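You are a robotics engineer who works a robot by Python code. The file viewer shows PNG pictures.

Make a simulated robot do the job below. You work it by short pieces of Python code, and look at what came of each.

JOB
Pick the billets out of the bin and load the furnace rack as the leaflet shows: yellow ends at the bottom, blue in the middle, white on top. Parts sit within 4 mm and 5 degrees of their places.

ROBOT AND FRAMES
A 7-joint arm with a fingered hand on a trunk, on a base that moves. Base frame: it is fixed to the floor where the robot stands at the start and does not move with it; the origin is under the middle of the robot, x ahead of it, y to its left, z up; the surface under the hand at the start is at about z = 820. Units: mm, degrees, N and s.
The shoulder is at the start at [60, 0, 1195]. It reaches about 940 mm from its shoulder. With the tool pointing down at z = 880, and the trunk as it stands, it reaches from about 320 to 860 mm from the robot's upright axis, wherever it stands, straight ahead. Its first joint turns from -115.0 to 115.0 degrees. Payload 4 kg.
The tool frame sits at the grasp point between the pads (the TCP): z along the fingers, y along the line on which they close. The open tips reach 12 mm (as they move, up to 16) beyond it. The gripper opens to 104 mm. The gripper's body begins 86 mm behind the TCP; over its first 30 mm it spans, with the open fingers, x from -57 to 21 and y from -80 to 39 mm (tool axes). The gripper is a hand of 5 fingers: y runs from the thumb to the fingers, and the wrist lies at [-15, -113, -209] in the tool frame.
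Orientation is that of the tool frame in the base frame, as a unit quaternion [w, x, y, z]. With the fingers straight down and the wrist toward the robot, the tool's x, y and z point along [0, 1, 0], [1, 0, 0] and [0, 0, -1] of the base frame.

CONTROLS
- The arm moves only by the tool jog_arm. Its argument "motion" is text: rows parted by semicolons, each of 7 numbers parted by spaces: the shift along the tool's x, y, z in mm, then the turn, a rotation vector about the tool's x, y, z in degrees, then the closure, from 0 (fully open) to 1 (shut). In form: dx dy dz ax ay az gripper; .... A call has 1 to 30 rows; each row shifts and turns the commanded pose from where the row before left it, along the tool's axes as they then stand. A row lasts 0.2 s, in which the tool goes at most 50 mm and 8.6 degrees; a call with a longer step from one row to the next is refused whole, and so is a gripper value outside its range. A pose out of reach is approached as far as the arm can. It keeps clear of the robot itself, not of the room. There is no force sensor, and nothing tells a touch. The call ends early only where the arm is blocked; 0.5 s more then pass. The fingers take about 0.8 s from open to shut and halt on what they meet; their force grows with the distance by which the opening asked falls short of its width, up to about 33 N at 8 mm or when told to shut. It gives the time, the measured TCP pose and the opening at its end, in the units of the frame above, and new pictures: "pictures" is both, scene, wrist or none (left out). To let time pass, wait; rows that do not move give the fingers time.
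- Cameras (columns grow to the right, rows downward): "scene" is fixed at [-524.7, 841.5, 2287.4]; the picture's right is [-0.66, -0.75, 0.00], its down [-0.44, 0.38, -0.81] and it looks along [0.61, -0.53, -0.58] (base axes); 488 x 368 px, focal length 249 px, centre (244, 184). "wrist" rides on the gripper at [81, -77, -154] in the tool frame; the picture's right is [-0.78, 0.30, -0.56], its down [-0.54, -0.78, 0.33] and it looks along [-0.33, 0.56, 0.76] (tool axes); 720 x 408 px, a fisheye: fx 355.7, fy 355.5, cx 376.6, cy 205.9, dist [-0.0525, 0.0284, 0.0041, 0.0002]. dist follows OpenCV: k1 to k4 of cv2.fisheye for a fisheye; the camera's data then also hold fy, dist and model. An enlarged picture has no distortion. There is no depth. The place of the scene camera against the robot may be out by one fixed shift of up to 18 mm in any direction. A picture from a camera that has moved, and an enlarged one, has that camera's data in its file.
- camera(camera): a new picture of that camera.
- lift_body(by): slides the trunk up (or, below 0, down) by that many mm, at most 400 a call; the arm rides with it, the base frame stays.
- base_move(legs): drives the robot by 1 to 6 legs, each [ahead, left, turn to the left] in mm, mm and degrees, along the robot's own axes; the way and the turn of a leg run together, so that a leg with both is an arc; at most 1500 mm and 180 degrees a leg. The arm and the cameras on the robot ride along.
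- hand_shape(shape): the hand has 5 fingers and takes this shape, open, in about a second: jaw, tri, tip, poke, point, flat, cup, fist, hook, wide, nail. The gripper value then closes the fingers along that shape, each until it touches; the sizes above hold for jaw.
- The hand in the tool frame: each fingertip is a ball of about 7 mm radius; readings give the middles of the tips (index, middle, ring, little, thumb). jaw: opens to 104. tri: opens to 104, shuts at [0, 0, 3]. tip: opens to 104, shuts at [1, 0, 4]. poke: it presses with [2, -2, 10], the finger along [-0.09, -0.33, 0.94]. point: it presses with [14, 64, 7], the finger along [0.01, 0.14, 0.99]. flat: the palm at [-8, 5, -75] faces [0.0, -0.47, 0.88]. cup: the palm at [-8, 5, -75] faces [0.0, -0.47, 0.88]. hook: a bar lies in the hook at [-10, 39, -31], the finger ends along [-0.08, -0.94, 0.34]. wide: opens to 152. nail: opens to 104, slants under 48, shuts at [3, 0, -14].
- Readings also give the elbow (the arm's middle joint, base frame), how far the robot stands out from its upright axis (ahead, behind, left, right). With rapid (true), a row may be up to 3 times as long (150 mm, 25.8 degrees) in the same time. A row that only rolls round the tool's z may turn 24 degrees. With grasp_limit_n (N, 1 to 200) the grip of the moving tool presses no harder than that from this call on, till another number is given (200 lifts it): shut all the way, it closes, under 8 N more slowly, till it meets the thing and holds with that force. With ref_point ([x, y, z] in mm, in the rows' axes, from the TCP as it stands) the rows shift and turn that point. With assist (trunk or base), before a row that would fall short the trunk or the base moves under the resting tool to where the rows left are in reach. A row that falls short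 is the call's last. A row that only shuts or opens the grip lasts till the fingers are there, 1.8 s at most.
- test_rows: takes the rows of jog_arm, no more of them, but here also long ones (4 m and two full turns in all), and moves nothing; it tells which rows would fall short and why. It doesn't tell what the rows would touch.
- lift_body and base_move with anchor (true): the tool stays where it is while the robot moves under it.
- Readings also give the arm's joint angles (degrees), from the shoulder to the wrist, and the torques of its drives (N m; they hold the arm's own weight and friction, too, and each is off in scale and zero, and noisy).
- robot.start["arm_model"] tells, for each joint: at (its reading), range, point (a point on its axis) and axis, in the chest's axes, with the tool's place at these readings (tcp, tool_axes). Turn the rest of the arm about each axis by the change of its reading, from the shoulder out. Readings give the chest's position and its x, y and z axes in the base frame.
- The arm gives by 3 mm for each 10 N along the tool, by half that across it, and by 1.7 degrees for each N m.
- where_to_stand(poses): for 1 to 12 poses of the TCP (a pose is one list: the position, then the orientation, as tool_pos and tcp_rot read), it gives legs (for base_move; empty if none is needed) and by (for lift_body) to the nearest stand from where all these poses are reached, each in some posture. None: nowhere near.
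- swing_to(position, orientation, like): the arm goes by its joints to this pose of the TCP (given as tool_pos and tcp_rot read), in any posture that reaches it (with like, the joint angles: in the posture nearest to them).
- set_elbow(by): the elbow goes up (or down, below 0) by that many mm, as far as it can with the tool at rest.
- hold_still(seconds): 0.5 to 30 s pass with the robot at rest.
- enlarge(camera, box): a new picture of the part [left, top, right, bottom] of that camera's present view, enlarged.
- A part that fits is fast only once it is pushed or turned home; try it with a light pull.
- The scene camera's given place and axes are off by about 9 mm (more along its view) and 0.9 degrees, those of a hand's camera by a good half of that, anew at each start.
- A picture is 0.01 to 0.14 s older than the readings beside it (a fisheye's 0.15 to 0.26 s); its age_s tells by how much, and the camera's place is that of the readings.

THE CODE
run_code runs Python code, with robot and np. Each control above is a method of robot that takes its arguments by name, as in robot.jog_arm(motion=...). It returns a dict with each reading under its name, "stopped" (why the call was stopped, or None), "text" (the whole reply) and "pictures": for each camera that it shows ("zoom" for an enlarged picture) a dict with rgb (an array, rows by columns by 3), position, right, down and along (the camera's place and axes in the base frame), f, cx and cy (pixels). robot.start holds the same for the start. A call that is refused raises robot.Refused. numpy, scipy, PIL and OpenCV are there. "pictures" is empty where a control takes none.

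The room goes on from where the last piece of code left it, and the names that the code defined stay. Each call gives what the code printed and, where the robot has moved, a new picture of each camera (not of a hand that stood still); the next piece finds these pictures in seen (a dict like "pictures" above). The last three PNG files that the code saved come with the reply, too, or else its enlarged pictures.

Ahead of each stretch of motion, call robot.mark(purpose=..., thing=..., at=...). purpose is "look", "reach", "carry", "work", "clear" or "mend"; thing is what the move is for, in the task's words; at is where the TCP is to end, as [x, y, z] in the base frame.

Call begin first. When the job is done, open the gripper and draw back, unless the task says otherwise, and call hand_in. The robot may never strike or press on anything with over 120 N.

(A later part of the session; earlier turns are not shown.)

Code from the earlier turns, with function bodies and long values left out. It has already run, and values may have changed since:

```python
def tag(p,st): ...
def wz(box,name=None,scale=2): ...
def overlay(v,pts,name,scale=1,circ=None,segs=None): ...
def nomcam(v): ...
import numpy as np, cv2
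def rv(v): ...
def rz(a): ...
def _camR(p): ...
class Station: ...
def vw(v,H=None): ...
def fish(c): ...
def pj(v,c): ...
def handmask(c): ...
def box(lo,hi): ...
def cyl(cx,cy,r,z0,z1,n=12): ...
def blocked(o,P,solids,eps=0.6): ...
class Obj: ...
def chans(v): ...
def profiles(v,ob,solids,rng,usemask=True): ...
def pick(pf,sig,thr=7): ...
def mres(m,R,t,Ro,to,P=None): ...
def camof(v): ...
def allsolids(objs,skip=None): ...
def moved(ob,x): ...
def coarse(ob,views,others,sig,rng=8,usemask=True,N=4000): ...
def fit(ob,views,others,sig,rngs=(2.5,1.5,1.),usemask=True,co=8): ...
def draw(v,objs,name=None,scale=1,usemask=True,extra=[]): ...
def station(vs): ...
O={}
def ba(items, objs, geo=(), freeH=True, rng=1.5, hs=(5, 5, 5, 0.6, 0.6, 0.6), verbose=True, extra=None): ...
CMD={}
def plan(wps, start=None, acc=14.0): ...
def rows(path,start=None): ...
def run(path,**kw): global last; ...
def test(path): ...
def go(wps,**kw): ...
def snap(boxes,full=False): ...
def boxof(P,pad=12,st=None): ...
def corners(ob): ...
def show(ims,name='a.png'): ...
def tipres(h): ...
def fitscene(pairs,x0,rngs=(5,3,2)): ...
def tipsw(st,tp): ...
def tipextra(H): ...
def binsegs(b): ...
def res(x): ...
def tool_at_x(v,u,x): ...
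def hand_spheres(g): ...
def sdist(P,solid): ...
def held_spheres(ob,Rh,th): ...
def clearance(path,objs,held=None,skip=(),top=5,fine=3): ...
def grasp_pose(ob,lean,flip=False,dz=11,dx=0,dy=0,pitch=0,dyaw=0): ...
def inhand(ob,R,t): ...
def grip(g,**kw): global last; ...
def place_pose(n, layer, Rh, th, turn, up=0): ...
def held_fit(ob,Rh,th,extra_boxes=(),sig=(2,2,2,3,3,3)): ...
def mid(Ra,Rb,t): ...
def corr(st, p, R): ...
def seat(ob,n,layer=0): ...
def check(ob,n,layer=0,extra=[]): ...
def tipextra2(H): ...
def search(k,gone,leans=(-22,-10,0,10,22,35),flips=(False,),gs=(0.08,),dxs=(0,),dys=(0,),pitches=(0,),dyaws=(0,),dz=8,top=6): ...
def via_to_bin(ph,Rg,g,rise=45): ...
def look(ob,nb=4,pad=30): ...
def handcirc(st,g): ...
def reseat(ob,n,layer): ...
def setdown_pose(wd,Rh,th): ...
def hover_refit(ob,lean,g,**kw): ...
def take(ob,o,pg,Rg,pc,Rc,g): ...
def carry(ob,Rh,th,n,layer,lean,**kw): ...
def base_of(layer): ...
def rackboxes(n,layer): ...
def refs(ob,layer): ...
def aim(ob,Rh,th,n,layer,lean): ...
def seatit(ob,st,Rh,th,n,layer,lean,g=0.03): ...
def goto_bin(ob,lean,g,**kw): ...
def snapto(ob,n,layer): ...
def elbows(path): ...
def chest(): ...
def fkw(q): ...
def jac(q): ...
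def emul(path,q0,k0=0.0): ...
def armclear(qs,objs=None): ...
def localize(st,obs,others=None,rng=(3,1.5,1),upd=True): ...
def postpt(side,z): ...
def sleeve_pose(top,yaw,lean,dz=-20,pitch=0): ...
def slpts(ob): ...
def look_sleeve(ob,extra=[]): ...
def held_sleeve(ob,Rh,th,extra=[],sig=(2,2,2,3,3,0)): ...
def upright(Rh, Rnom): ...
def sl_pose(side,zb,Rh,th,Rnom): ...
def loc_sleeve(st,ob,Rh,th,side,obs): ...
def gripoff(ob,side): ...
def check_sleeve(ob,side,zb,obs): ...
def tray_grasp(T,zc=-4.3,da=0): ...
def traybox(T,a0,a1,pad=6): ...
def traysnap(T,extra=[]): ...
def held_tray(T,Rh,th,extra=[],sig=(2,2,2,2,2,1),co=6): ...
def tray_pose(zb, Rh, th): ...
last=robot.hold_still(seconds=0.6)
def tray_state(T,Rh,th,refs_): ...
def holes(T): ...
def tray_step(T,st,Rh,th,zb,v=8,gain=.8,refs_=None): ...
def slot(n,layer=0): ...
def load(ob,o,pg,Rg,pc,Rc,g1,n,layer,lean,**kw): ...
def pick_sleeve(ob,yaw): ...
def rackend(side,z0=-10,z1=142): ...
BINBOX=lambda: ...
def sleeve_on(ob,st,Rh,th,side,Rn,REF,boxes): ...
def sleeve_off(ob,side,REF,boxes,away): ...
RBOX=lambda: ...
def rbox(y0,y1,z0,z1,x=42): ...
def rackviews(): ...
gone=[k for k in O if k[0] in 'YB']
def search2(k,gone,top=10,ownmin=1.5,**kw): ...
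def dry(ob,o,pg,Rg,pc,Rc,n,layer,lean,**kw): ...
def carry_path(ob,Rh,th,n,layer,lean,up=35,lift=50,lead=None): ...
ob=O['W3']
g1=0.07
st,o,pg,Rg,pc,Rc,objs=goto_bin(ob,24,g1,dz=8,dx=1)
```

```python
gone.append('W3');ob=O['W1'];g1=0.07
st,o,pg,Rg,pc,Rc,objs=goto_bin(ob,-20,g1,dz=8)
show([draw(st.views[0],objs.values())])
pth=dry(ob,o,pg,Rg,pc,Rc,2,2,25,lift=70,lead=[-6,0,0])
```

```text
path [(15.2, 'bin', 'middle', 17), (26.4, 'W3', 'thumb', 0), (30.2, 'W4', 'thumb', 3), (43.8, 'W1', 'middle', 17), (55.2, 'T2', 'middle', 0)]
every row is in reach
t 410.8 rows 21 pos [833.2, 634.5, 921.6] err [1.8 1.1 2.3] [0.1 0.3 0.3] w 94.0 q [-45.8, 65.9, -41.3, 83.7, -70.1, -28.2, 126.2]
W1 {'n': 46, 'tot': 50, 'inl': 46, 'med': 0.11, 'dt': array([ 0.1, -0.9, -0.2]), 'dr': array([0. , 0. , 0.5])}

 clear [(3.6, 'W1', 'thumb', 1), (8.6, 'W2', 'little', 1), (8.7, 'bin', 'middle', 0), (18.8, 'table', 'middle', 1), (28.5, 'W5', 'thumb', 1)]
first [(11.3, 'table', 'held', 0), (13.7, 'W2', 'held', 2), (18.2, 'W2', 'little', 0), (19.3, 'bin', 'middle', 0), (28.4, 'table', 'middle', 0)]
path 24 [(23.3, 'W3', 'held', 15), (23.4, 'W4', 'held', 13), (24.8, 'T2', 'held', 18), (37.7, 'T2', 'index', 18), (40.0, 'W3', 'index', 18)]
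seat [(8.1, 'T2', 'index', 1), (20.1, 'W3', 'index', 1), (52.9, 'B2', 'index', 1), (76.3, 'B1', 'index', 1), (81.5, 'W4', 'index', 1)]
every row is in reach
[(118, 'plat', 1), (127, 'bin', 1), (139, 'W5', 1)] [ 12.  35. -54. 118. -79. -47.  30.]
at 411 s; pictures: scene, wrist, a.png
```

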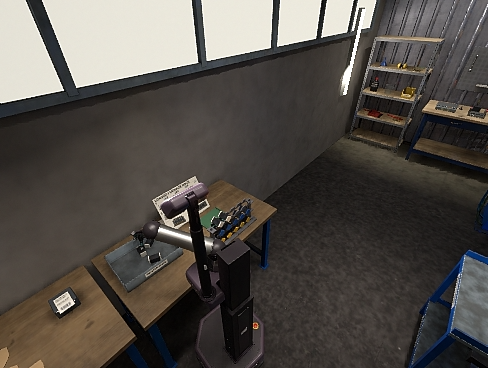

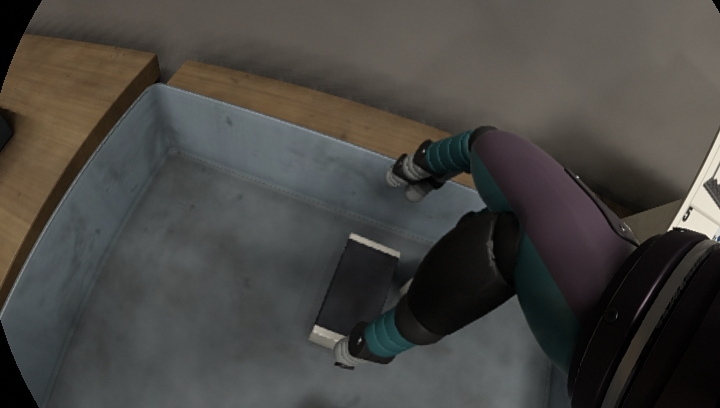

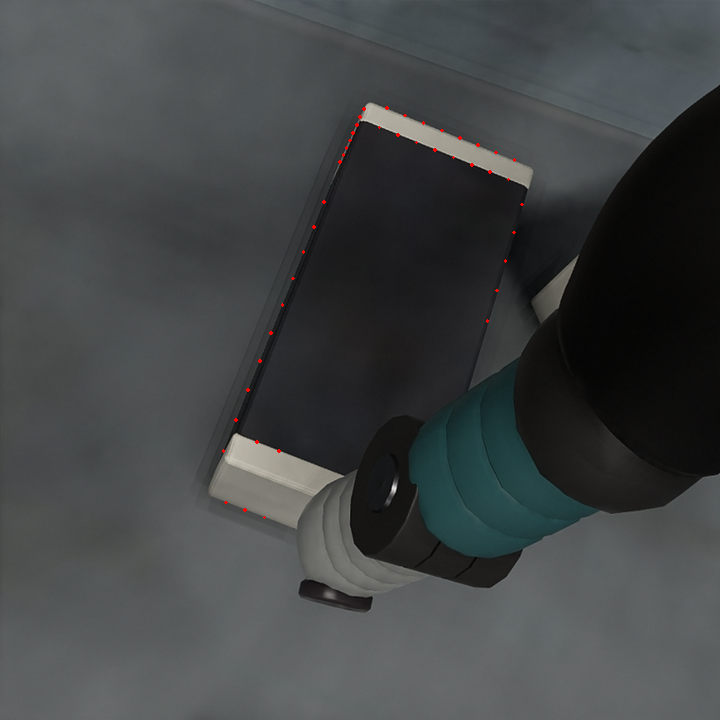

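```python
im=load(ob,o,pg,Rg,pc,Rc,g1,2,2,25,lift=70,lead=[-6,0,0])
```

```text
t 412.7 rows 7 pos [830.4, 635.1, 855.5] err [0.3 2.7 2.6] [0.1 0.3 0.3] w 94.0 q [-45.4, 74.7, -40.3, 80.8, -55.9, -28.6, 116.0]
grip t 414.2 w 77.1 None [[8.9, 43.6, 5.5], [-9.6, 43.6, 3.9], [-24.9, -6.7, -60.3], [-36.5, -6.8, -65.2], [0.1, -43.7, 3.9]] [829.0, 634.2, 855.2]
held {'n': 33, 'tot': 34, 'inl': 32, 'med': 0.09, 'dt': array([ 1.6, -0.8, -0.3]), 'dr': array([-0.1,  0. ,  0.1])}
 in hand [-3.6   1.6  10.54] turn [ 0.05 -0.06 -0.11]
path [(23.3, 'W3', 'held', 15), (23.4, 'W4', 'held', 13), (24.8, 'T2', 'held', 18), (37.4, 'T2', 'index', 18), (39.2, 'W3', 'index', 18)]
seat [(7.3, 'T2', 'index', 1), (19.2, 'W3', 'index', 1), (52.7, 'B2', 'index', 1), (75.5, 'B1', 'index', 1), (80.8, 'W4', 'index', 1)]
every row is in reach
t 420.5 rows 24 pos [556.5, 20.3, 1080.7] err [ 3.2  0.1 -0.3] [0.2 0.  0.3] w 72.5 q [7.5, 30.9, -59.1, 117.1, -87.1, -47.1, 37.7]
held {'n': 28, 'tot': 35, 'inl': 26, 'med': 0.01, 'dt': array([ 0.4,  0.5, -1.7]), 'dr': array([ 5.2,  0.2, -0.5])}
 in hand [-2.53  2.06 11.91] turn [-0.29  5.17  0.63]
loc [-0.46 -1.63 -0.36  0.18 -0.08  0.18] 546 0.1 {'B1': -0.1, 'B2': -0.0, 'B3': -0.2, 'W4': 0.0, 'W3': 0.0}
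seat W1 across/along/up [ 3.2 -2.5 31.3] roll 5.7 yaw 0.1 pitch 0.5
lean 30.1
t 422.3 rows 6 pos [554.8, 21.4, 1048.4] err [ 5.  -1.8 -0.6] [0.4 0.  0.3] w 72.4 q [7.4, 34.4, -56.3, 122.2, -71.1, -44.7, 20.8]
grip t 423.8 w 97.5 None [[8.4, 53.6, 5.2], [-9.1, 57.3, 4.4], [-25.3, -6.9, -55.9], [-37.7, -7.2, -62.9], [0.1, -58.1, 1.2]] [555.2, 21.9, 1048.6]
loc [-0.74 -1.16 -0.68  0.1  -0.04  0.18] 411 0.1 {'B5': 0.0, 'B1': 0.0, 'B2': 0.0, 'B3': 0.1, 'B4': 0.2, 'W4': 0.1, 'W3': 0.0}
{'n': 56, 'tot': 68, 'inl': 52, 'med': 0.03, 'dt': array([ 0.8,  0.2, -0.1]), 'dr': array([ 0.2, -0.1,  0.1])}
seat W1 across/along/up [ 0.9  0.1 -0.1] roll 0.1 yaw 0.1 pitch 0.2
seat W1 across/along/up [ 0.9  0.1 -0.1] roll 0.1 yaw 0.1 pitch 0.2
at 424 s; pictures: scene, wrist, a.png
```

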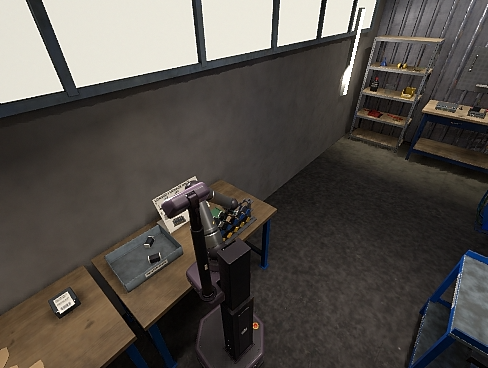

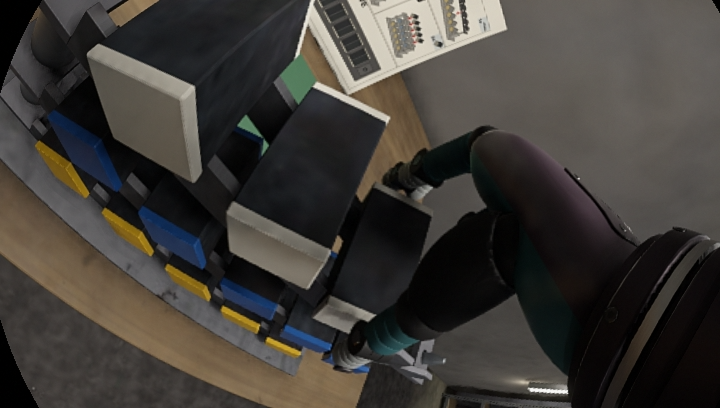

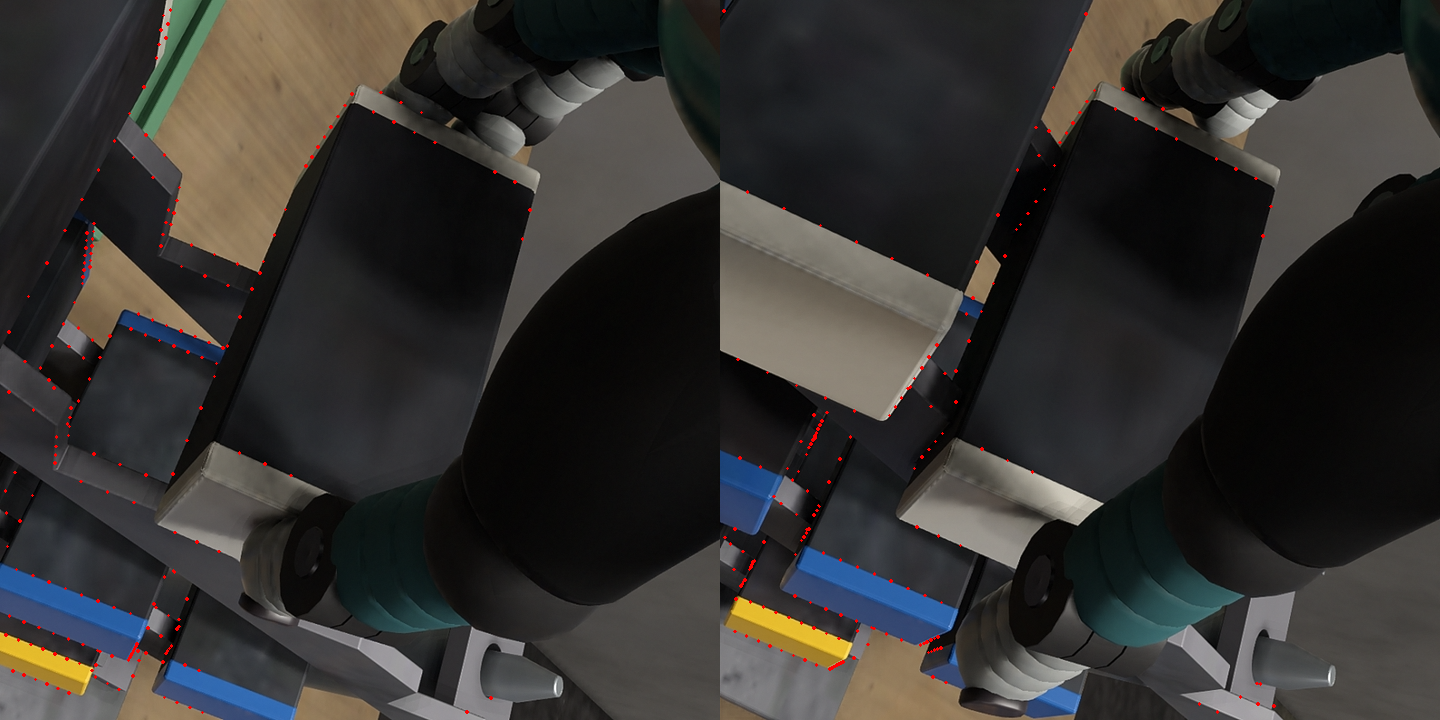

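```python
gone.append('W1');ob=O['W5'];g1=0.04
pg,Rg=grasp_pose(ob,-20,dz=8);path=plan(via_to_bin(pg+[0,0,65],Rg,g1));qs=emul(path,last['joint angles']);ac=armclear(qs);print(ac,np.round(qs[-1]));print(clearance(path[:4],O));assert ac[0][0]>40
st,o,pg,Rg,pc,Rc,objs=goto_bin(ob,-20,g1,dz=8)
show([draw(st.views[0],objs.values())])
pth=dry(ob,o,pg,Rg,pc,Rc,3,2,25,lift=60)
```

```text
[(87, 'leaf', 19), (126, 'plat', 19), (158, 'W3', 0)] [ -26.   63.  -27.   80. -103.  -68.   78.]
[(4.4, 'W1', 'middle', 0), (16.2, 'T2', 'index', 0), (24.7, 'W3', 'index', 0), (66.8, 'B2', 'index', 0), (80.9, 'W4', 'index', 0)]
path [(27.8, 'W1', 'thumb', 0), (31.2, 'W4', 'thumb', 5), (31.3, 'W3', 'thumb', 3), (44.3, 'W5', 'middle', 16), (52.0, 'T2', 'index', 0)]
every row is in reach
t 429.1 rows 20 pos [711.2, 591.2, 920.5] err [1.3 1.8 1.3] [0.3 0.3 0.3] w 97.6 q [-26.5, 62.8, -28.0, 79.7, -102.8, -69.4, 77.9]
W5 {'n': 44, 'tot': 46, 'inl': 44, 'med': 0.09, 'dt': array([-0.6,  0.3, -0.3]), 'dr': array([-0. ,  0. , -0.2])}

 clear [(4.5, 'W5', 'thumb', 1), (18.6, 'table', 'middle', 1), (54.8, 'W2', 'little', 1), (68.6, 'bin', 'thumb', 1), (80.4, 'leaf', 'wrist', 1)]
first [(11.0, 'table', 'held', 0), (27.6, 'table', 'middle', 0), (54.1, 'bin', 'held', 4), (60.0, 'W2', 'little', 0), (66.1, 'bin', 'thumb', 4)]
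path 24 [(22.8, 'W1', 'held', 15), (24.2, 'W3', 'held', 13), (24.8, 'T2', 'held', 18), (25.2, 'W4', 'held', 11), (37.6, 'T2', 'index', 18)]
seat [(8.1, 'T2', 'index', 1), (20.0, 'W1', 'index', 1), (53.0, 'B3', 'index', 1), (76.3, 'B2', 'index', 1), (81.5, 'W3', 'index', 1)]
every row is in reach
[(89, 'leaf', 3), (96, 'bin', 1), (120, 'plat', 1)] [ 22.  42. -51. 105. -83. -52.  36.]
at 429 s; pictures: scene, wrist, a.png
```

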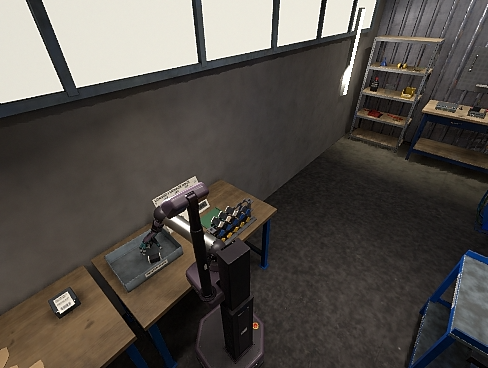

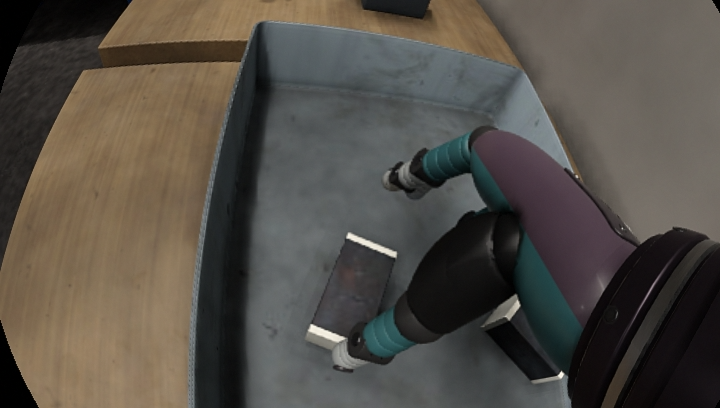

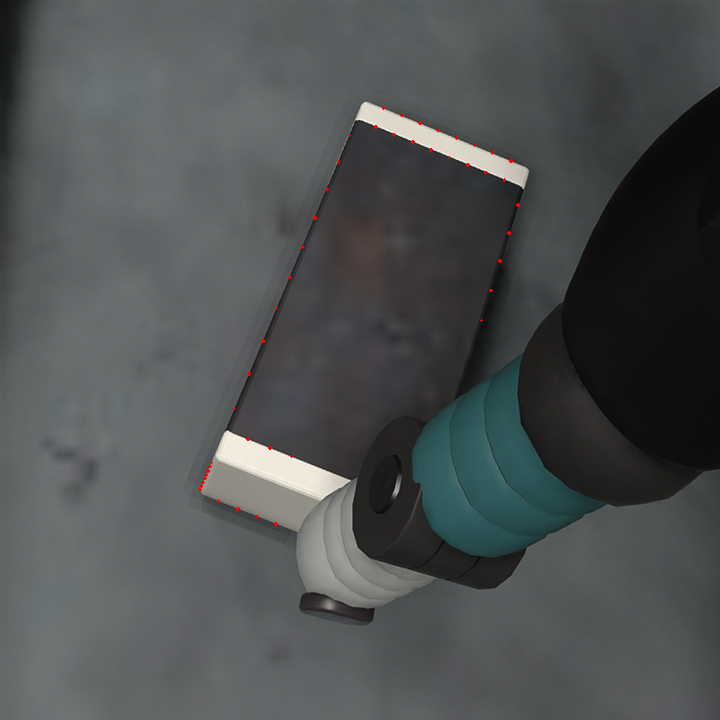

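```python
im=load(ob,o,pg,Rg,pc,Rc,g1,3,2,25,lift=60)
```

```text
t 431.0 rows 7 pos [709.2, 590.0, 855.2] err [1.4 1.6 2.5] [0.3 0.1 0.5] w 97.6 q [-25.0, 70.2, -25.4, 77.7, -98.7, -65.5, 72.7]
grip t 432.5 w 83.9 None [[8.5, 47.8, 5.8], [-9.3, 44.0, 3.8], [-25.3, -7.2, -57.9], [-35.0, -8.6, -63.8], [-0.4, -44.8, 4.2]] [709.1, 589.5, 855.3]
held {'n': 34, 'tot': 34, 'inl': 34, 'med': 0.09, 'dt': array([ 1. ,  0.5, -0.4]), 'dr': array([-0. ,  0.1,  0.2])}
 in hand [-3.64  0.82 10.61] turn [ 0.15  0.09 -0.2 ]
path [(22.7, 'W1', 'held', 15), (24.1, 'W3', 'held', 13), (24.8, 'T2', 'held', 18), (25.1, 'W4', 'held', 11), (37.5, 'T2', 'index', 18)]
seat [(7.6, 'T2', 'index', 1), (19.1, 'W1', 'index', 1), (52.9, 'B3', 'index', 1), (75.6, 'B2', 'index', 1), (80.7, 'W3', 'index', 1)]
every row is in reach
t 438.9 rows 24 pos [569.1, -51.8, 1080.3] err [ 5.3 -0.8 -0.7] [0.4 0.3 0.6] w 83.5 q [19.6, 38.6, -54.1, 104.1, -89.0, -52.3, 41.7]
held {'n': 25, 'tot': 35, 'inl': 23, 'med': 0.04, 'dt': array([ 0.4,  0.1, -1.2]), 'dr': array([ 2.5,  1.6, -0.5])}
 in hand [-3.08  1.2  11.62] turn [ 1.34  2.7  -0.06]
loc [-0.73 -1.95 -0.04  0.03 -0.08  0.08] 526 0.1 {'B2': -0.1, 'B3': -0.0, 'B4': -0.2, 'W3': -0.2, 'W1': -0.0}
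seat W5 across/along/up [ 5.1 -3.4 32.5] roll 3.2 yaw 0.2 pitch -1.4
lean 27.8
t 440.3 rows 5 pos [562.6, -47.5, 1048.2] err [4.6 0.3 0.2] [ 0.2 -0.   0.3] w 83.5 q [21.2, 40.6, -50.8, 109.2, -77.4, -50.8, 28.3]
grip t 441.9 w 101.0 None [[8.1, 56.5, 3.2], [-9.4, 58.7, 3.6], [-24.7, -6.7, -54.8], [-36.0, -7.5, -62.0], [-0.1, -58.0, 1.5]] [561.9, -47.8, 1048.1]
loc [-0.14 -1.44 -1.22  0.14 -0.01  0.13] 346 0.1 {'B1': -0.0, 'B2': 0.1, 'B3': 0.0, 'B4': -0.0, 'W3': 0.1, 'W1': 0.0}
{'n': 45, 'tot': 64, 'inl': 43, 'med': 0.03, 'dt': array([ 0.6,  0.1, -0.3]), 'dr': array([ 0.6, -0.1,  0. ])}
seat W5 across/along/up [ 0.6 -0.  -0.3] roll 0.6 yaw 0.0 pitch 0.2
seat W5 across/along/up [ 0.6 -0.  -0.3] roll 0.6 yaw 0.0 pitch 0.2
at 442 s; pictures: scene, wrist, a.png
```

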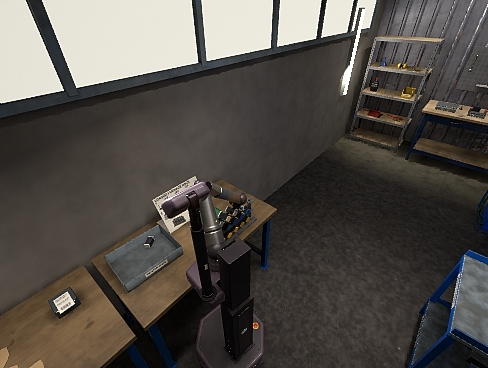

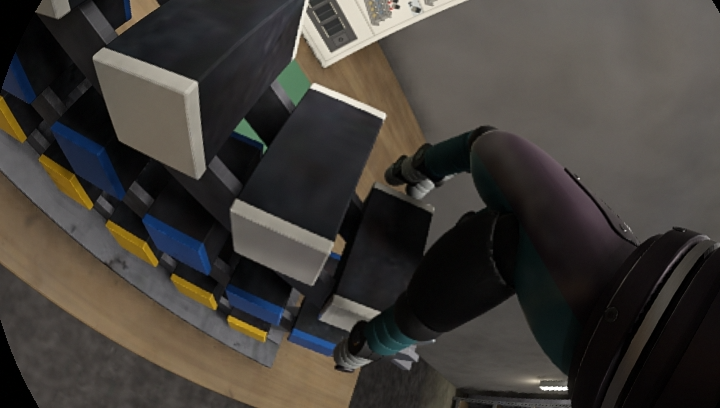

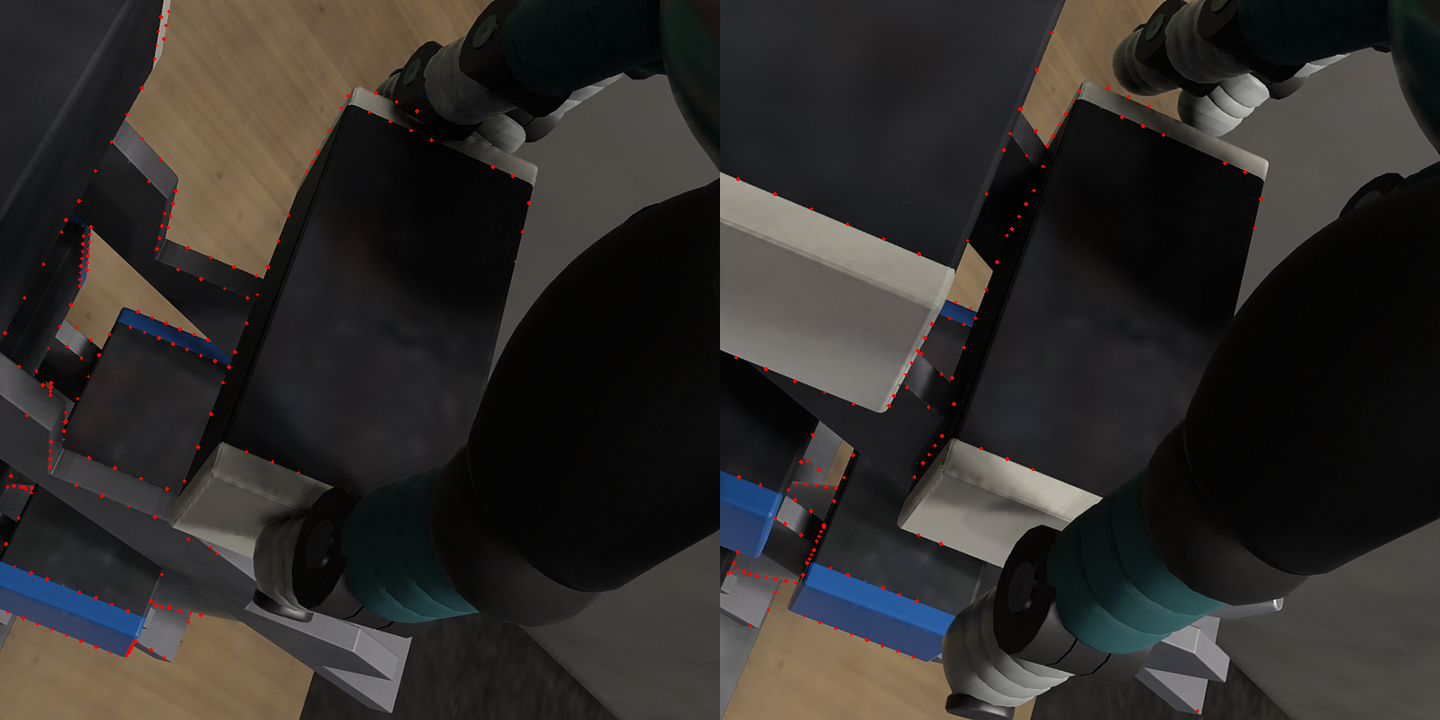

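```python
gone.append('W5');ob=O['W2'];import itertools
objs={k:O[k] for k in('W2','bin','leaf')};res=[]
for ln,dx,dy,pi,dw,g in itertools.product((-34,-40),(-5,-7),(0,-1.5),(0,3),(0,-3,-5),(.07,)):
    p,R=grasp_pose(ob,ln,False,8,dx,dy,pi,dw);ap=-R[:,2]
    c=clearance([dict(p=p+ap*60,R=R,g=g),dict(p=p,R=R,g=g)],objs,top=9,fine=6)
    oth=[x for x in c if x[1]!='W2'][0];own=[x for x in c if x[1]=='W2'][0];res.append((oth[0],oth[1:3],own[0],own[2],(ln,dx,dy,pi,dw,g)))
res.sort(key=lambda a:-a[0])
for r in res: print(r)
p,R=grasp_pose(ob,-38,False,8,-6,0,0,0);print(inhand(ob,R,p)[1],ob.R.T@(p+R@[0,0,3]-ob.t),ob.R.round(2))
```

```text
(9.8, ('bin', 'index'), 2.7, 'index', (-40, -7, -1.5, 3, -5, 0.07))
(9.1, ('bin', 'index'), 2.9, 'index', (-34, -7, -1.5, 3, -5, 0.07))
(8.9, ('bin', 'index'), 3.6, 'thumb', (-40, -7, 0, 3, -5, 0.07))
(8.3, ('bin', 'index'), 2.7, 'index', (-40, -5, -1.5, 3, -5, 0.07))
(8.3, ('bin', 'index'), 2.9, 'index', (-40, -7, -1.5, 3, -3, 0.07))
(8.2, ('bin', 'index'), 3.8, 'thumb', (-34, -7, 0, 3, -5, 0.07))
(8.2, ('bin', 'index'), 2.7, 'index', (-40, -7, -1.5, 0, -5, 0.07))
(7.7, ('bin', 'index'), 2.8, 'index', (-34, -7, -1.5, 0, -5, 0.07))
(7.7, ('bin', 'index'), 3.1, 'index', (-34, -7, -1.5, 3, -3, 0.07))
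(7.6, ('bin', 'index'), 2.9, 'index', (-34, -5, -1.5, 3, -5, 0.07))
(7.4, ('bin', 'index'), 3.3, 'thumb', (-40, -7, 0, 3, -3, 0.07))
(7.3, ('bin', 'index'), 3.6, 'thumb', (-40, -5, 0, 3, -5, 0.07))
(7.3, ('bin', 'index'), 3.3, 'thumb', (-40, -7, 0, 0, -5, 0.07))
(6.8, ('bin', 'index'), 3.7, 'thumb', (-34, -7, 0, 0, -5, 0.07))
(6.7, ('bin', 'index'), 3.5, 'thumb', (-34, -7, 0, 3, -3, 0.07))
(6.7, ('bin', 'index'), 2.9, 'index', (-40, -5, -1.5, 3, -3, 0.07))
(6.7, ('bin', 'index'), 2.9, 'index', (-40, -7, -1.5, 0, -3, 0.07))
(6.6, ('bin', 'index'), 3.8, 'thumb', (-34, -5, 0, 3, -5, 0.07))
(6.6, ('bin', 'index'), 2.7, 'index', (-40, -5, -1.5, 0, -5, 0.07))
(6.3, ('bin', 'index'), 2.9, 'index', (-34, -7, -1.5, 0, -3, 0.07))
(6.2, ('bin', 'index'), 2.8, 'index', (-34, -5, -1.5, 0, -5, 0.07))
(6.1, ('bin', 'index'), 3.1, 'index', (-34, -5, -1.5, 3, -3, 0.07))
(6.1, ('bin', 'index'), 3.1, 'index', (-40, -7, -1.5, 3, 0, 0.07))
(5.8, ('bin', 'index'), 3.3, 'thumb', (-40, -5, 0, 3, -3, 0.07))
(5.8, ('bin', 'index'), 3.0, 'thumb', (-40, -7, 0, 0, -3, 0.07))
(5.7, ('bin', 'index'), 3.3, 'thumb', (-40, -5, 0, 0, -5, 0.07))
(5.5, ('bin', 'index'), 3.2, 'index', (-34, -7, -1.5, 3, 0, 0.07))
(5.4, ('bin', 'index'), 3.5, 'thumb', (-34, -7, 0, 0, -3, 0.07))
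(5.2, ('bin', 'index'), 3.7, 'thumb', (-34, -5, 0, 0, -5, 0.07))
(5.2, ('bin', 'index'), 3.5, 'thumb', (-34, -5, 0, 3, -3, 0.07))
(5.2, ('bin', 'index'), 2.9, 'index', (-40, -5, -1.5, 0, -3, 0.07))
(5.2, ('bin', 'index'), 2.7, 'thumb', (-40, -7, 0, 3, 0, 0.07))
(4.7, ('bin', 'index'), 2.9, 'index', (-34, -5, -1.5, 0, -3, 0.07))
(4.6, ('bin', 'index'), 3.1, 'thumb', (-34, -7, 0, 3, 0, 0.07))
(4.6, ('bin', 'index'), 3.1, 'index', (-40, -5, -1.5, 3, 0, 0.07))
(4.6, ('bin', 'index'), 3.0, 'index', (-40, -7, -1.5, 0, 0, 0.07))
(4.2, ('bin', 'index'), 3.0, 'index', (-34, -7, -1.5, 0, 0, 0.07))
(4.2, ('bin', 'index'), 3.0, 'thumb', (-40, -5, 0, 0, -3, 0.07))
(3.9, ('bin', 'index'), 3.2, 'index', (-34, -5, -1.5, 3, 0, 0.07))
(3.8, ('bin', 'index'), 3.5, 'thumb', (-34, -5, 0, 0, -3, 0.07))
(3.7, ('bin', 'index'), 2.4, 'thumb', (-40, -7, 0, 0, 0, 0.07))
(3.6, ('bin', 'index'), 2.7, 'thumb', (-40, -5, 0, 3, 0, 0.07))
(3.2, ('bin', 'index'), 3.0, 'thumb', (-34, -7, 0, 0, 0, 0.07))
(3.0, ('bin', 'index'), 3.1, 'thumb', (-34, -5, 0, 3, 0, 0.07))
(3.0, ('bin', 'index'), 3.0, 'index', (-40, -5, -1.5, 0, 0, 0.07))
(2.6, ('bin', 'index'), 3.0, 'index', (-34, -5, -1.5, 0, 0, 0.07))
(2.1, ('bin', 'index'), 2.4, 'thumb', (-40, -5, 0, 0, 0, 0.07))
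(1.7, ('bin', 'index'), 3.0, 'thumb', (-34, -5, 0, 0, 0, 0.07))
[-0.2 -0.  13. ] [ 0. -6.  8.] [[ 0.68  0.74 -0.  ]
 [-0.74  0.68 -0.  ]
 [ 0.    0.    1.  ]]
at 442 s; pictures: none, as the robot has not moved
```

```python
KW=dict(dz=8,dx=-6,dy=-1,pitch=2,dyaw=-4);LN=-38;g1=.07
pg,Rg=grasp_pose(ob,LN,**KW);ap=-Rg[:,2];ap=ap*.7+np.array([0,0,.3]);ap/=np.linalg.norm(ap);ph=pg+ap*68;print(pg,ph)
path=plan(via_to_bin(ph,Rg,g1));full=path+[dict(p=pg+ap*32,R=Rg,g=g1),dict(p=pg,R=Rg,g=g1)]
print(clearance(path[3:],O));print(clearance(full[-3:],O,fine=6))
tx=test(full);print(tx.split('\n')[0]);qs=emul(full,last['joint angles']);print(armclear(qs));print(np.round(qs).astype(int)[-9:])
Rh,th=inhand(ob,Rg,pg);sv=(CMD['p'].copy(),CMD['R'].copy(),CMD['g']);CMD['p']=pg.copy();CMD['R']=Rg.copy();CMD['g']=1
try: pth,pp,Rp=carry_path(ob,Rh,th,4,2,7,lift=60,lead=[-18,-4,0])
finally: CMD['p'],CMD['R'],CMD['g']=sv
print(len(pth),clearance(pth[:5],O,held=(ob,Rh,th,.26)));print(clearance(pth[5:],O,held=(ob,Rh,th,.26)))
print('seat',clearance([dict(p=pp+[0,0,35],R=Rp,g=.26),dict(p=pp,R=Rp,g=.26),dict(p=pp,R=Rp,g=.03),dict(p=pp+[0,0,45],R=Rp,g=.03)],O,skip=[ob.name]))
q2=emul(pth+[dict(p=pp,R=Rp,g=1)],qs[-1]);print(armclear(q2));print(np.round(q2).astype(int)[::3])
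```

```text
[864.37 552.46 853.9 ] [839.29 534.69 914.56]
[(18.1, 'W3', 'thumb', 4), (21.0, 'W1', 'thumb', 2), (27.8, 'W4', 'thumb', 6), (28.1, 'W5', 'thumb', 0), (33.3, 'bin', 'middle', 17)]
[(3.3, 'W2', 'index', 2), (7.2, 'bin', 'index', 2), (18.2, 'table', 'middle', 2), (67.9, 'leaf', 'middle', 0), (228.2, 'rack', 'palm', 0)]
every row is in reach
[(76, 'bin', 23), (108, 'plat', 23), (159, 'W1', 0)]
[[-52  39 -53 118 -26 -10  89]
 [-53  47 -51 114 -18 -11  94]
 [-54  55 -49 110 -11 -12  99]
 [-55  62 -48 104  -5 -11 104]
 [-56  67 -48 100   1 -10 107]
 [-56  71 -48  96   4  -9 109]
 [-56  73 -48  95   5  -9 110]
 [-56  79 -48  89   8  -7 112]
 [-55  84 -48  84  10  -6 113]]
26 [(8.8, 'bin', 'held', 0), (12.4, 'table', 'held', 0), (15.6, 'bin', 'index', 0), (27.9, 'table', 'middle', 0), (84.1, 'leaf', 'middle', 4)]
[(22.6, 'W5', 'held', 17), (22.9, 'W1', 'held', 15), (24.8, 'T2', 'held', 20), (25.7, 'W3', 'held', 13), (38.8, 'rack', 'held', 20)]
seat [(14.6, 'T2', 'thumb', 2), (30.3, 'W5', 'index', 1), (44.5, 'Sc', 'middle', 1), (51.9, 'rack', 'middle', 1), (56.8, 'B4', 'thumb', 1)]
[(83, 'bin', 0), (112, 'plat', 0), (170, 'W5', 26)]
[[ -55   82  -48   85    9   -6  113]
 [ -57   73  -48   93    5   -6  110]
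 [ -56   57  -48  101   -5   -5  102]
 [ -50   33  -47  116  -28   -8   84]
 [   3    9   -4  124  -70   -1   83]
 [  29   10   -2  120 -112  -20  101]
 [  41   18   -9  108 -117  -37   88]
 [  52   31  -13   89 -122  -51   81]
 [  59   42  -13   76 -121  -57   74]]
at 442 s; pictures: scene, wrist
```

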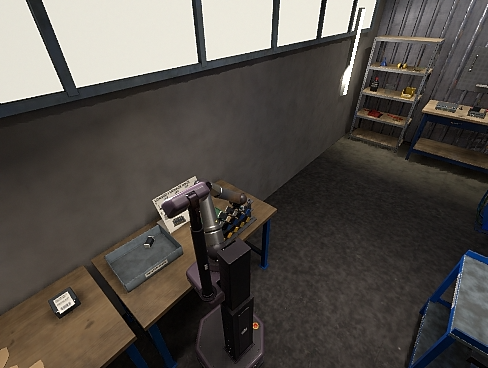

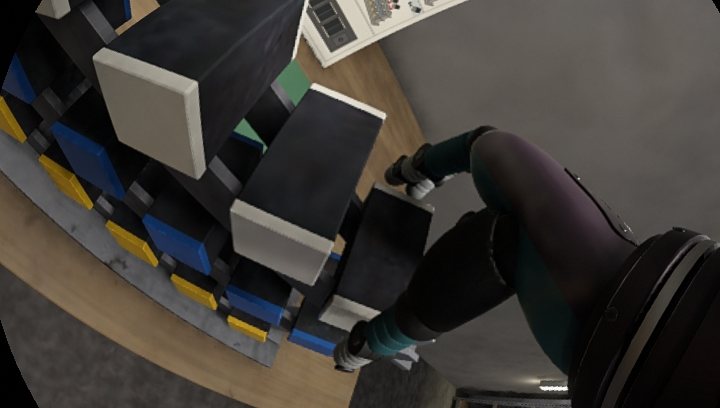

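```python
def carry_path(ob,Rh,th,n,layer,lean,up=35,lift=50,lead=None):
    pp,Rp,ln=place_pose(n,layer,Rh,th,lean);p0=CMD['p'].copy();zt=pp[2]+up+50
    w=[dict(p=p0+[0,0,lift]+(0 if lead is None else np.array(lead)),v=20,b=25),dict(p=p0+[-35,-20,1000-p0[2]],R=mid(CMD['R'],Rp,.15),b=60),
       dict(p=[765,350,zt-25],R=mid(CMD['R'],Rp,.68),b=100),dict(p=[pp[0]+20,pp[1]+15,zt-5],R=Rp,b=60),dict(p=pp+[0,0,up],R=Rp,v=32)]
    return plan(w),pp,Rp
wd=lambda P:[int(np.linalg.norm(r['p']+r['R']@[-15,-113,-209]-[234,372,1195])) for r in P]
p0=CMD['p'].copy()
wps=[dict(p=p0+[0,0,45],v=25,b=20),dict(p=[640,0,1112],R=mid(CMD['R'],Rg,.08),b=70),dict(p=[770,360,1085],R=mid(CMD['R'],Rg,.55),g=g1,b=110),dict(p=ph,R=Rg,g=g1)]
path=plan(wps);full=path+[dict(p=pg+ap*32,R=Rg,g=g1),dict(p=pg,R=Rg,g=g1)]
print(len(path),clearance(path[3:],O),wd(path))
tx=test(full);print(tx.split('\n')[0]);qs=emul(full,last['joint angles']);print(armclear(qs));print(np.round(qs).astype(int)[::3])
sv=(CMD['p'].copy(),CMD['R'].copy(),CMD['g']);CMD['p']=pg.copy();CMD['R']=Rg.copy();CMD['g']=1
try: pth,pp,Rp=carry_path(ob,Rh,th,4,2,7,lift=60,lead=[-18,-4,0])
finally: CMD['p'],CMD['R'],CMD['g']=sv
print(len(pth),clearance(pth[5:],O,held=(ob,Rh,th,.26)),wd(pth))
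q2=emul(pth+[dict(p=pp,R=Rp,g=1)],qs[-1]);print(armclear(q2));print(np.round(q2).astype(int)[::3])
```

```text
22 [(15.0, 'leaf', 'index', 13), (26.2, 'W5', 'thumb', 0), (27.7, 'W1', 'thumb', 3), (31.8, 'bin', 'middle', 16), (33.3, 'W3', 'thumb', 5)] [404, 407, 409, 412, 415, 418, 412, 400, 387, 378, 373, 371, 373, 377, 384, 393, 404, 418, 436, 454, 467, 473]
every row is in reach
[(76, 'bin', 23), (106, 'plat', 23), (159, 'W1', 0)]
[[ 21  39 -52 110 -79 -50  29]
 [ 16  34 -54 108 -86 -48  39]
 [  3  32 -54 108 -88 -38  58]
 [-14  26 -51 115 -84 -23  75]
 [-28  26 -45 116 -71 -10  89]
 [-45  42 -50 112 -42  -9  97]
 [-54  63 -50 103 -16 -11 113]
 [-58  74 -49  95  -4  -9 121]]
25 [(20.8, 'W1', 'held', 14), (21.2, 'W5', 'held', 15), (23.9, 'leaf', 'middle', 4), (24.8, 'T2', 'held', 19), (37.5, 'leaf', 'held', 4)] [514, 502, 491, 481, 472, 461, 442, 423, 407, 398, 392, 388, 386, 387, 392, 402, 416, 435, 456, 481, 508, 534, 548, 551, 551]
[(83, 'bin', 0), (110, 'plat', 0), (170, 'W5', 25)]
[[ -56   83  -49   85    0   -6  123]
 [ -58   73  -49   93   -5   -6  120]
 [ -55   56  -48  101  -19   -7  109]
 [ -36   32  -38  111  -50   -8   92]
 [  -4   19  -20  113 -103  -12  109]
 [  12   20  -26  110 -106  -30   93]
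 [  27   28  -31   99 -110  -47   82]
 [  42   39  -32   81 -111  -62   75]
 [  49   46  -31   76 -108  -64   69]]
at 442 s; pictures: scene, wrist
```

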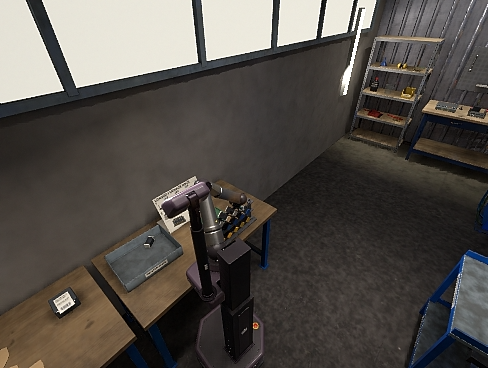

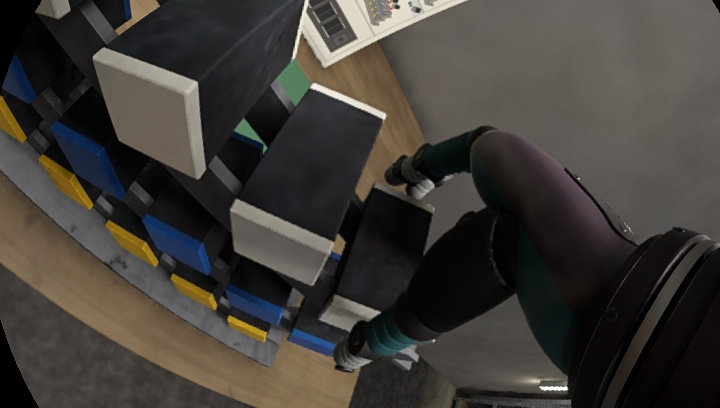

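```python
def carry_path(ob,Rh,th,n,layer,lean,up=35,lift=50,lead=None):
    pp,Rp,ln=place_pose(n,layer,Rh,th,lean);p0=CMD['p'].copy();zt=pp[2]+up+52
    w=[dict(p=p0+[0,0,lift]+(0 if lead is None else np.array(lead)),v=20,b=25),dict(p=p0+[-48,-20,1000-p0[2]],R=mid(CMD['R'],Rp,.15),b=60),
       dict(p=[752,360,zt-20],R=mid(CMD['R'],Rp,.68),b=100),dict(p=[pp[0]+20,pp[1]+15,zt-5],R=Rp,b=60),dict(p=pp+[0,0,up],R=Rp,v=32)]
    return plan(w),pp,Rp
wps=[dict(p=p0+[0,0,45],v=25,b=20),dict(p=[640,0,1112],R=mid(CMD['R'],Rg,.08),b=70),dict(p=[748,405,1082],R=mid(CMD['R'],Rg,.58),g=g1,b=110),dict(p=ph,R=Rg,g=g1)]
path=plan(wps);full=path+[dict(p=pg+ap*32,R=Rg,g=g1),dict(p=pg,R=Rg,g=g1)]
c=clearance(path[3:],O);print(len(path),c,wd(path));tx=test(full);print(tx.split('\n')[0]);qs=emul(full,last['joint angles']);print(armclear(qs))
assert c[0][0]>20 and tx.startswith('every row')
robot.mark(purpose='reach',thing='white billet',at=pg.round().tolist());run(path)
st,o,near=look(ob);print(o.t,o.yaw())
bn=O['bin'];v=snap([boxof(np.array([[151,y,z] for y in(-206,-20) for z in(2,89)])@bn.R.T+bn.t,10)])
show([draw(st.views[0],[o,bn]),draw(v.views[0],[o,bn])])
```

```text
22 [(26.4, 'W5', 'thumb', 0), (27.7, 'W1', 'thumb', 3), (29.2, 'W3', 'thumb', 5), (34.2, 'bin', 'middle', 17), (36.7, 'leaf', 'middle', 14)] [404, 407, 410, 412, 415, 418, 409, 392, 376, 364, 355, 350, 349, 353, 361, 373, 388, 407, 430, 452, 466, 473]
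every row is in reach
[(76, 'bin', 23), (107, 'plat', 23), (159, 'W1', 0)]
t 447.7 rows 22 pos [839.5, 535.8, 916.0] err [0.2 1.1 1.4] [ 0.3 -0.   0.6] w 93.4 q [-56.3, 72.2, -48.1, 95.4, -1.4, -9.6, 116.4]
W2 {'n': 56, 'tot': 56, 'inl': 55, 'med': 0.09, 'dt': array([-0.7, -2.9,  0. ]), 'dr': array([ 0. , -0. , -0.1])}
[870.28 553.98 843.56] -47.48452628900561
at 448 s; pictures: scene, wrist, a.png
```

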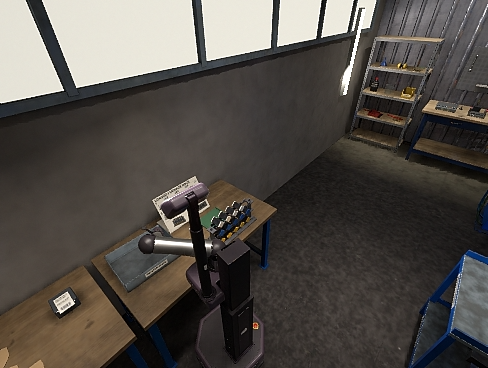

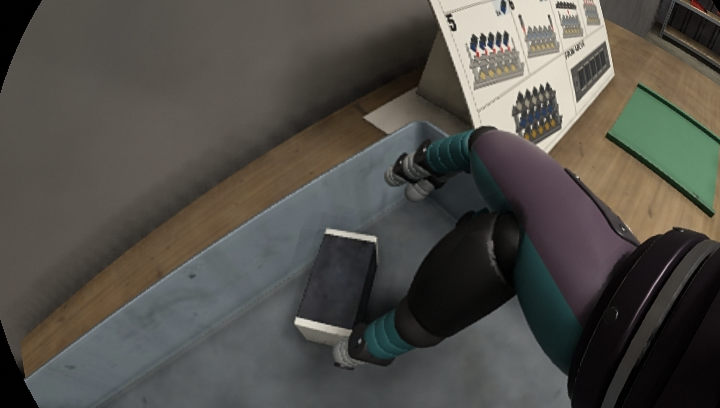

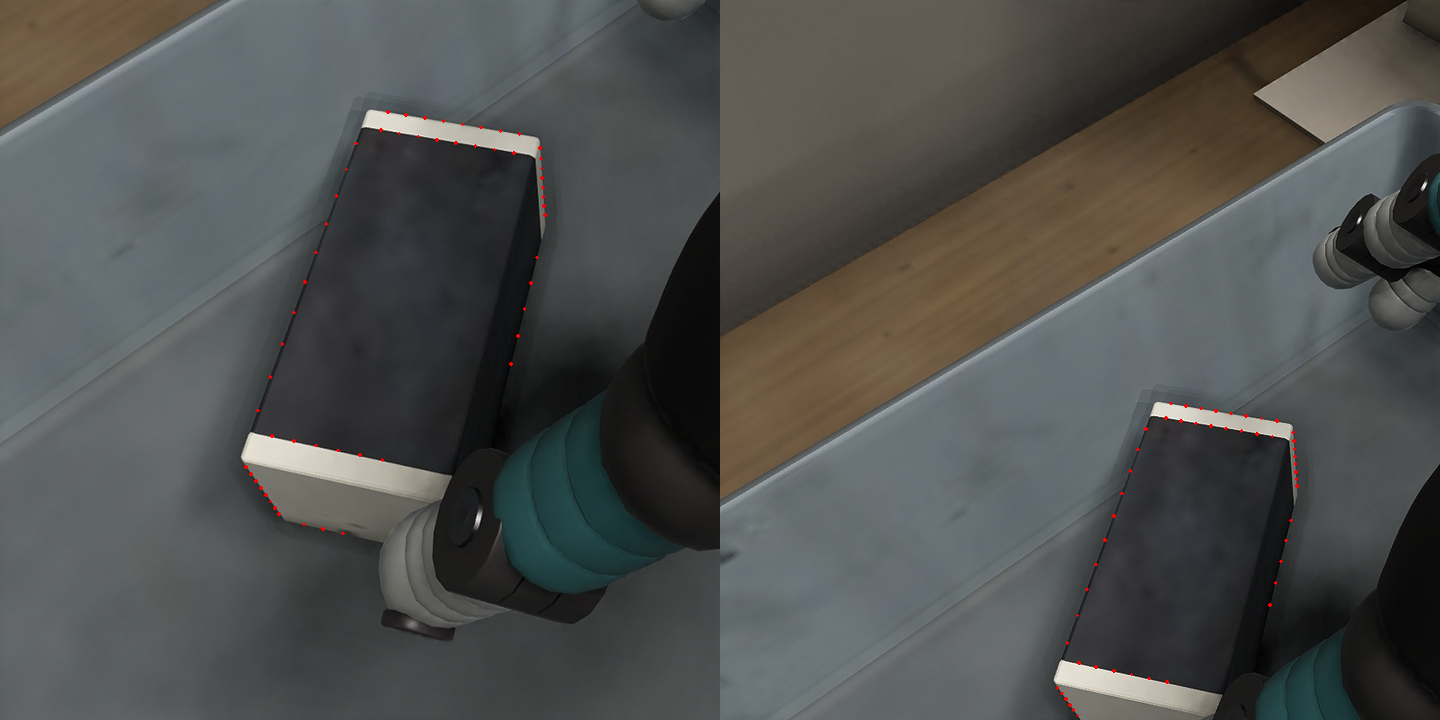

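```python
V=v.views[0];print(type(V),[a for a in dir(V) if not a.startswith('__')])
import cv2
from PIL import Image
im=np.array(draw(V,[o])).copy()
def line(P,col):
    r=V.proj(np.array(P)@bn.R.T+bn.t);uv=r[0] if isinstance(r,tuple) else r
    for u in uv[:,:2]: cv2.circle(im,(int(round(u[0])),int(round(u[1]))),2,col,-1)
ys=np.linspace(-206,20,40)
line([[151.7,y,89.2] for y in ys],(255,255,0));line([[151.7,y,2.5] for y in ys],(0,255,0));line([[146.7,y,2.5] for y in ys],(0,255,255))
show([im])
pg,Rg=grasp_pose(o,LN,**KW);pc,Rc=corr(st,pg,Rg);objs=dict(O);objs['W2']=o
print(clearance([dict(p=pg+ap*60,R=Rg,g=g1),dict(p=pg,R=Rg,g=g1)],objs,fine=8))
```

```text
<class 'dict'> ['clear', 'copy', 'fromkeys', 'get', 'items', 'keys', 'pop', 'popitem', 'setdefault', 'update', 'values']
Traceback (most recent call last):
  File "code131", line 9, in <module>
    line([[151.7,y,89.2] for y in ys],(255,255,0));line([[151.7,y,2.5] for y in ys],(0,255,0));line([[146.7,y,2.5] for y in ys],(0,255,255))
    ~~~~^^^^^^^^^^^^^^^^^^^^^^^^^^^^^^^^^^^^^^^^^^
  File "code131", line 6, in line
    r=V.proj(np.array(P)@bn.R.T+bn.t);uv=r[0] if isinstance(r,tuple) else r
      ^^^^^^
AttributeError: 'dict' object has no attribute 'proj'
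at 448 s; pictures: none, as the robot has not moved
```

```python
print({k:(np.shape(x) if np.size(x)>9 else x) for k,x in V.items()});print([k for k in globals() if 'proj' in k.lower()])
def pj(V,P):
    d=np.atleast_2d(P)-np.array(V['position']);z=d@np.array(V['along'])
    return np.c_[V['cx']+V['f']*(d@np.array(V['right']))/z,V['cy']+V['f']*(d@np.array(V['down']))/z]
try:
    im=np.array(draw(V,[o])).copy()
    def line(P,col):
        for u in pj(V,np.array(P)@bn.R.T+bn.t): cv2.circle(im,(int(round(u[0])),int(round(u[1]))),2,col,-1)
    line([[151.7,y,89.2] for y in ys],(255,255,0));line([[151.7,y,2.5] for y in ys],(0,255,0));line([[146.7,y,2.5] for y in ys],(0,255,255))
    for u in pj(V,corners(o)): cv2.circle(im,(int(round(u[0])),int(round(u[1]))),3,(255,0,255),1)
    show([im])
except Exception as e: print(repr(e))
pg,Rg=grasp_pose(o,LN,**KW);pc,Rc=corr(st,pg,Rg);objs=dict(O);objs['W2']=o
print(clearance([dict(p=pg+ap*60,R=Rg,g=g1),dict(p=pg,R=Rg,g=g1)],objs,fine=8))
```

```text
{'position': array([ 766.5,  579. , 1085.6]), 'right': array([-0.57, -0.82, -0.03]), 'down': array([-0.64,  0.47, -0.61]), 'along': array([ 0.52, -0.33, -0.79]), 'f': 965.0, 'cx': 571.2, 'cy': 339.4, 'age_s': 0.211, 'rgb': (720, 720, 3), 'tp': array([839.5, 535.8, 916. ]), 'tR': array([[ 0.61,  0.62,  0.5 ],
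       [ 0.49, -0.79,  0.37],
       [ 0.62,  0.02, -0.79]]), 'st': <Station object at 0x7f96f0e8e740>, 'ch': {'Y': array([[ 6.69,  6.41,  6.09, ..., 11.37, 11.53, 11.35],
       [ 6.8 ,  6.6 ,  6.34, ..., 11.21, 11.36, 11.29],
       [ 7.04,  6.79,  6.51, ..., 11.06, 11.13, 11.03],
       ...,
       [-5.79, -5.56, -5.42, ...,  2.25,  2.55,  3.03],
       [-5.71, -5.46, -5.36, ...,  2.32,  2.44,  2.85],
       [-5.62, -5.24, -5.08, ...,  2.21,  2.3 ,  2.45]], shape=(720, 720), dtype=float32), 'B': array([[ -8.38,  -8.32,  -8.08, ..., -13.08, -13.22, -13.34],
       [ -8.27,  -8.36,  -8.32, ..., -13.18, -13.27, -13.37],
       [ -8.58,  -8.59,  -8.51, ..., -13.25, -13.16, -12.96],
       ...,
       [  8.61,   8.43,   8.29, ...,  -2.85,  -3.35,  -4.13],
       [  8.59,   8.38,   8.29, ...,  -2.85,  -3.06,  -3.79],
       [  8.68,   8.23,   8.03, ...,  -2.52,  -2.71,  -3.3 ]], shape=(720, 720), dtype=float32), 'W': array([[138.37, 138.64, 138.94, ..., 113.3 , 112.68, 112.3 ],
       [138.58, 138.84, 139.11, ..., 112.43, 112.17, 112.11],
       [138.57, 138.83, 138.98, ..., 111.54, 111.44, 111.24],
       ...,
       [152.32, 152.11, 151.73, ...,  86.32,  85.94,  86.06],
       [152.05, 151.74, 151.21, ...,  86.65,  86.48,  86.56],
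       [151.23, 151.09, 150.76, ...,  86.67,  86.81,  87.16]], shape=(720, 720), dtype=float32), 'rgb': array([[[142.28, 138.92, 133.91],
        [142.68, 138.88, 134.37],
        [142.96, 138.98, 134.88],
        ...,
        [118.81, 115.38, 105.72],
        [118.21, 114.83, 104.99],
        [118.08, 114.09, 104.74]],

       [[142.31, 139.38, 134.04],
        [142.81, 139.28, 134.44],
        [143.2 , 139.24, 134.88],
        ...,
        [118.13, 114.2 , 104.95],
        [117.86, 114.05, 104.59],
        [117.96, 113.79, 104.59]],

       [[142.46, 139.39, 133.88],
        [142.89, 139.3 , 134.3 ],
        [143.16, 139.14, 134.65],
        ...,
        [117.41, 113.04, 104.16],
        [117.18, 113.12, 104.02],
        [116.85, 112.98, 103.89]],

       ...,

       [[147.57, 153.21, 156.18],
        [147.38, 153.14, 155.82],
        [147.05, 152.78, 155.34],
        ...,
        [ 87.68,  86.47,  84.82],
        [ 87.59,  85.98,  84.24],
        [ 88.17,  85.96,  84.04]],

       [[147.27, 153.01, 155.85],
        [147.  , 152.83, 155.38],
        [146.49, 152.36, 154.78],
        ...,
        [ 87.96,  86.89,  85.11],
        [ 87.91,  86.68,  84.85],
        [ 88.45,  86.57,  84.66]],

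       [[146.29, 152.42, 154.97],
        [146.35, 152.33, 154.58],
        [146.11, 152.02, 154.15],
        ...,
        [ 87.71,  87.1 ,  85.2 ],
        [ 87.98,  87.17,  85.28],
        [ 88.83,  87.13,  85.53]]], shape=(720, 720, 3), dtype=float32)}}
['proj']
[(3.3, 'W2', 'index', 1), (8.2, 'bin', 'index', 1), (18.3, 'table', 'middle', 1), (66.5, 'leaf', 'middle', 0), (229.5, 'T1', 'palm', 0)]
at 448 s; pictures: a.png
```

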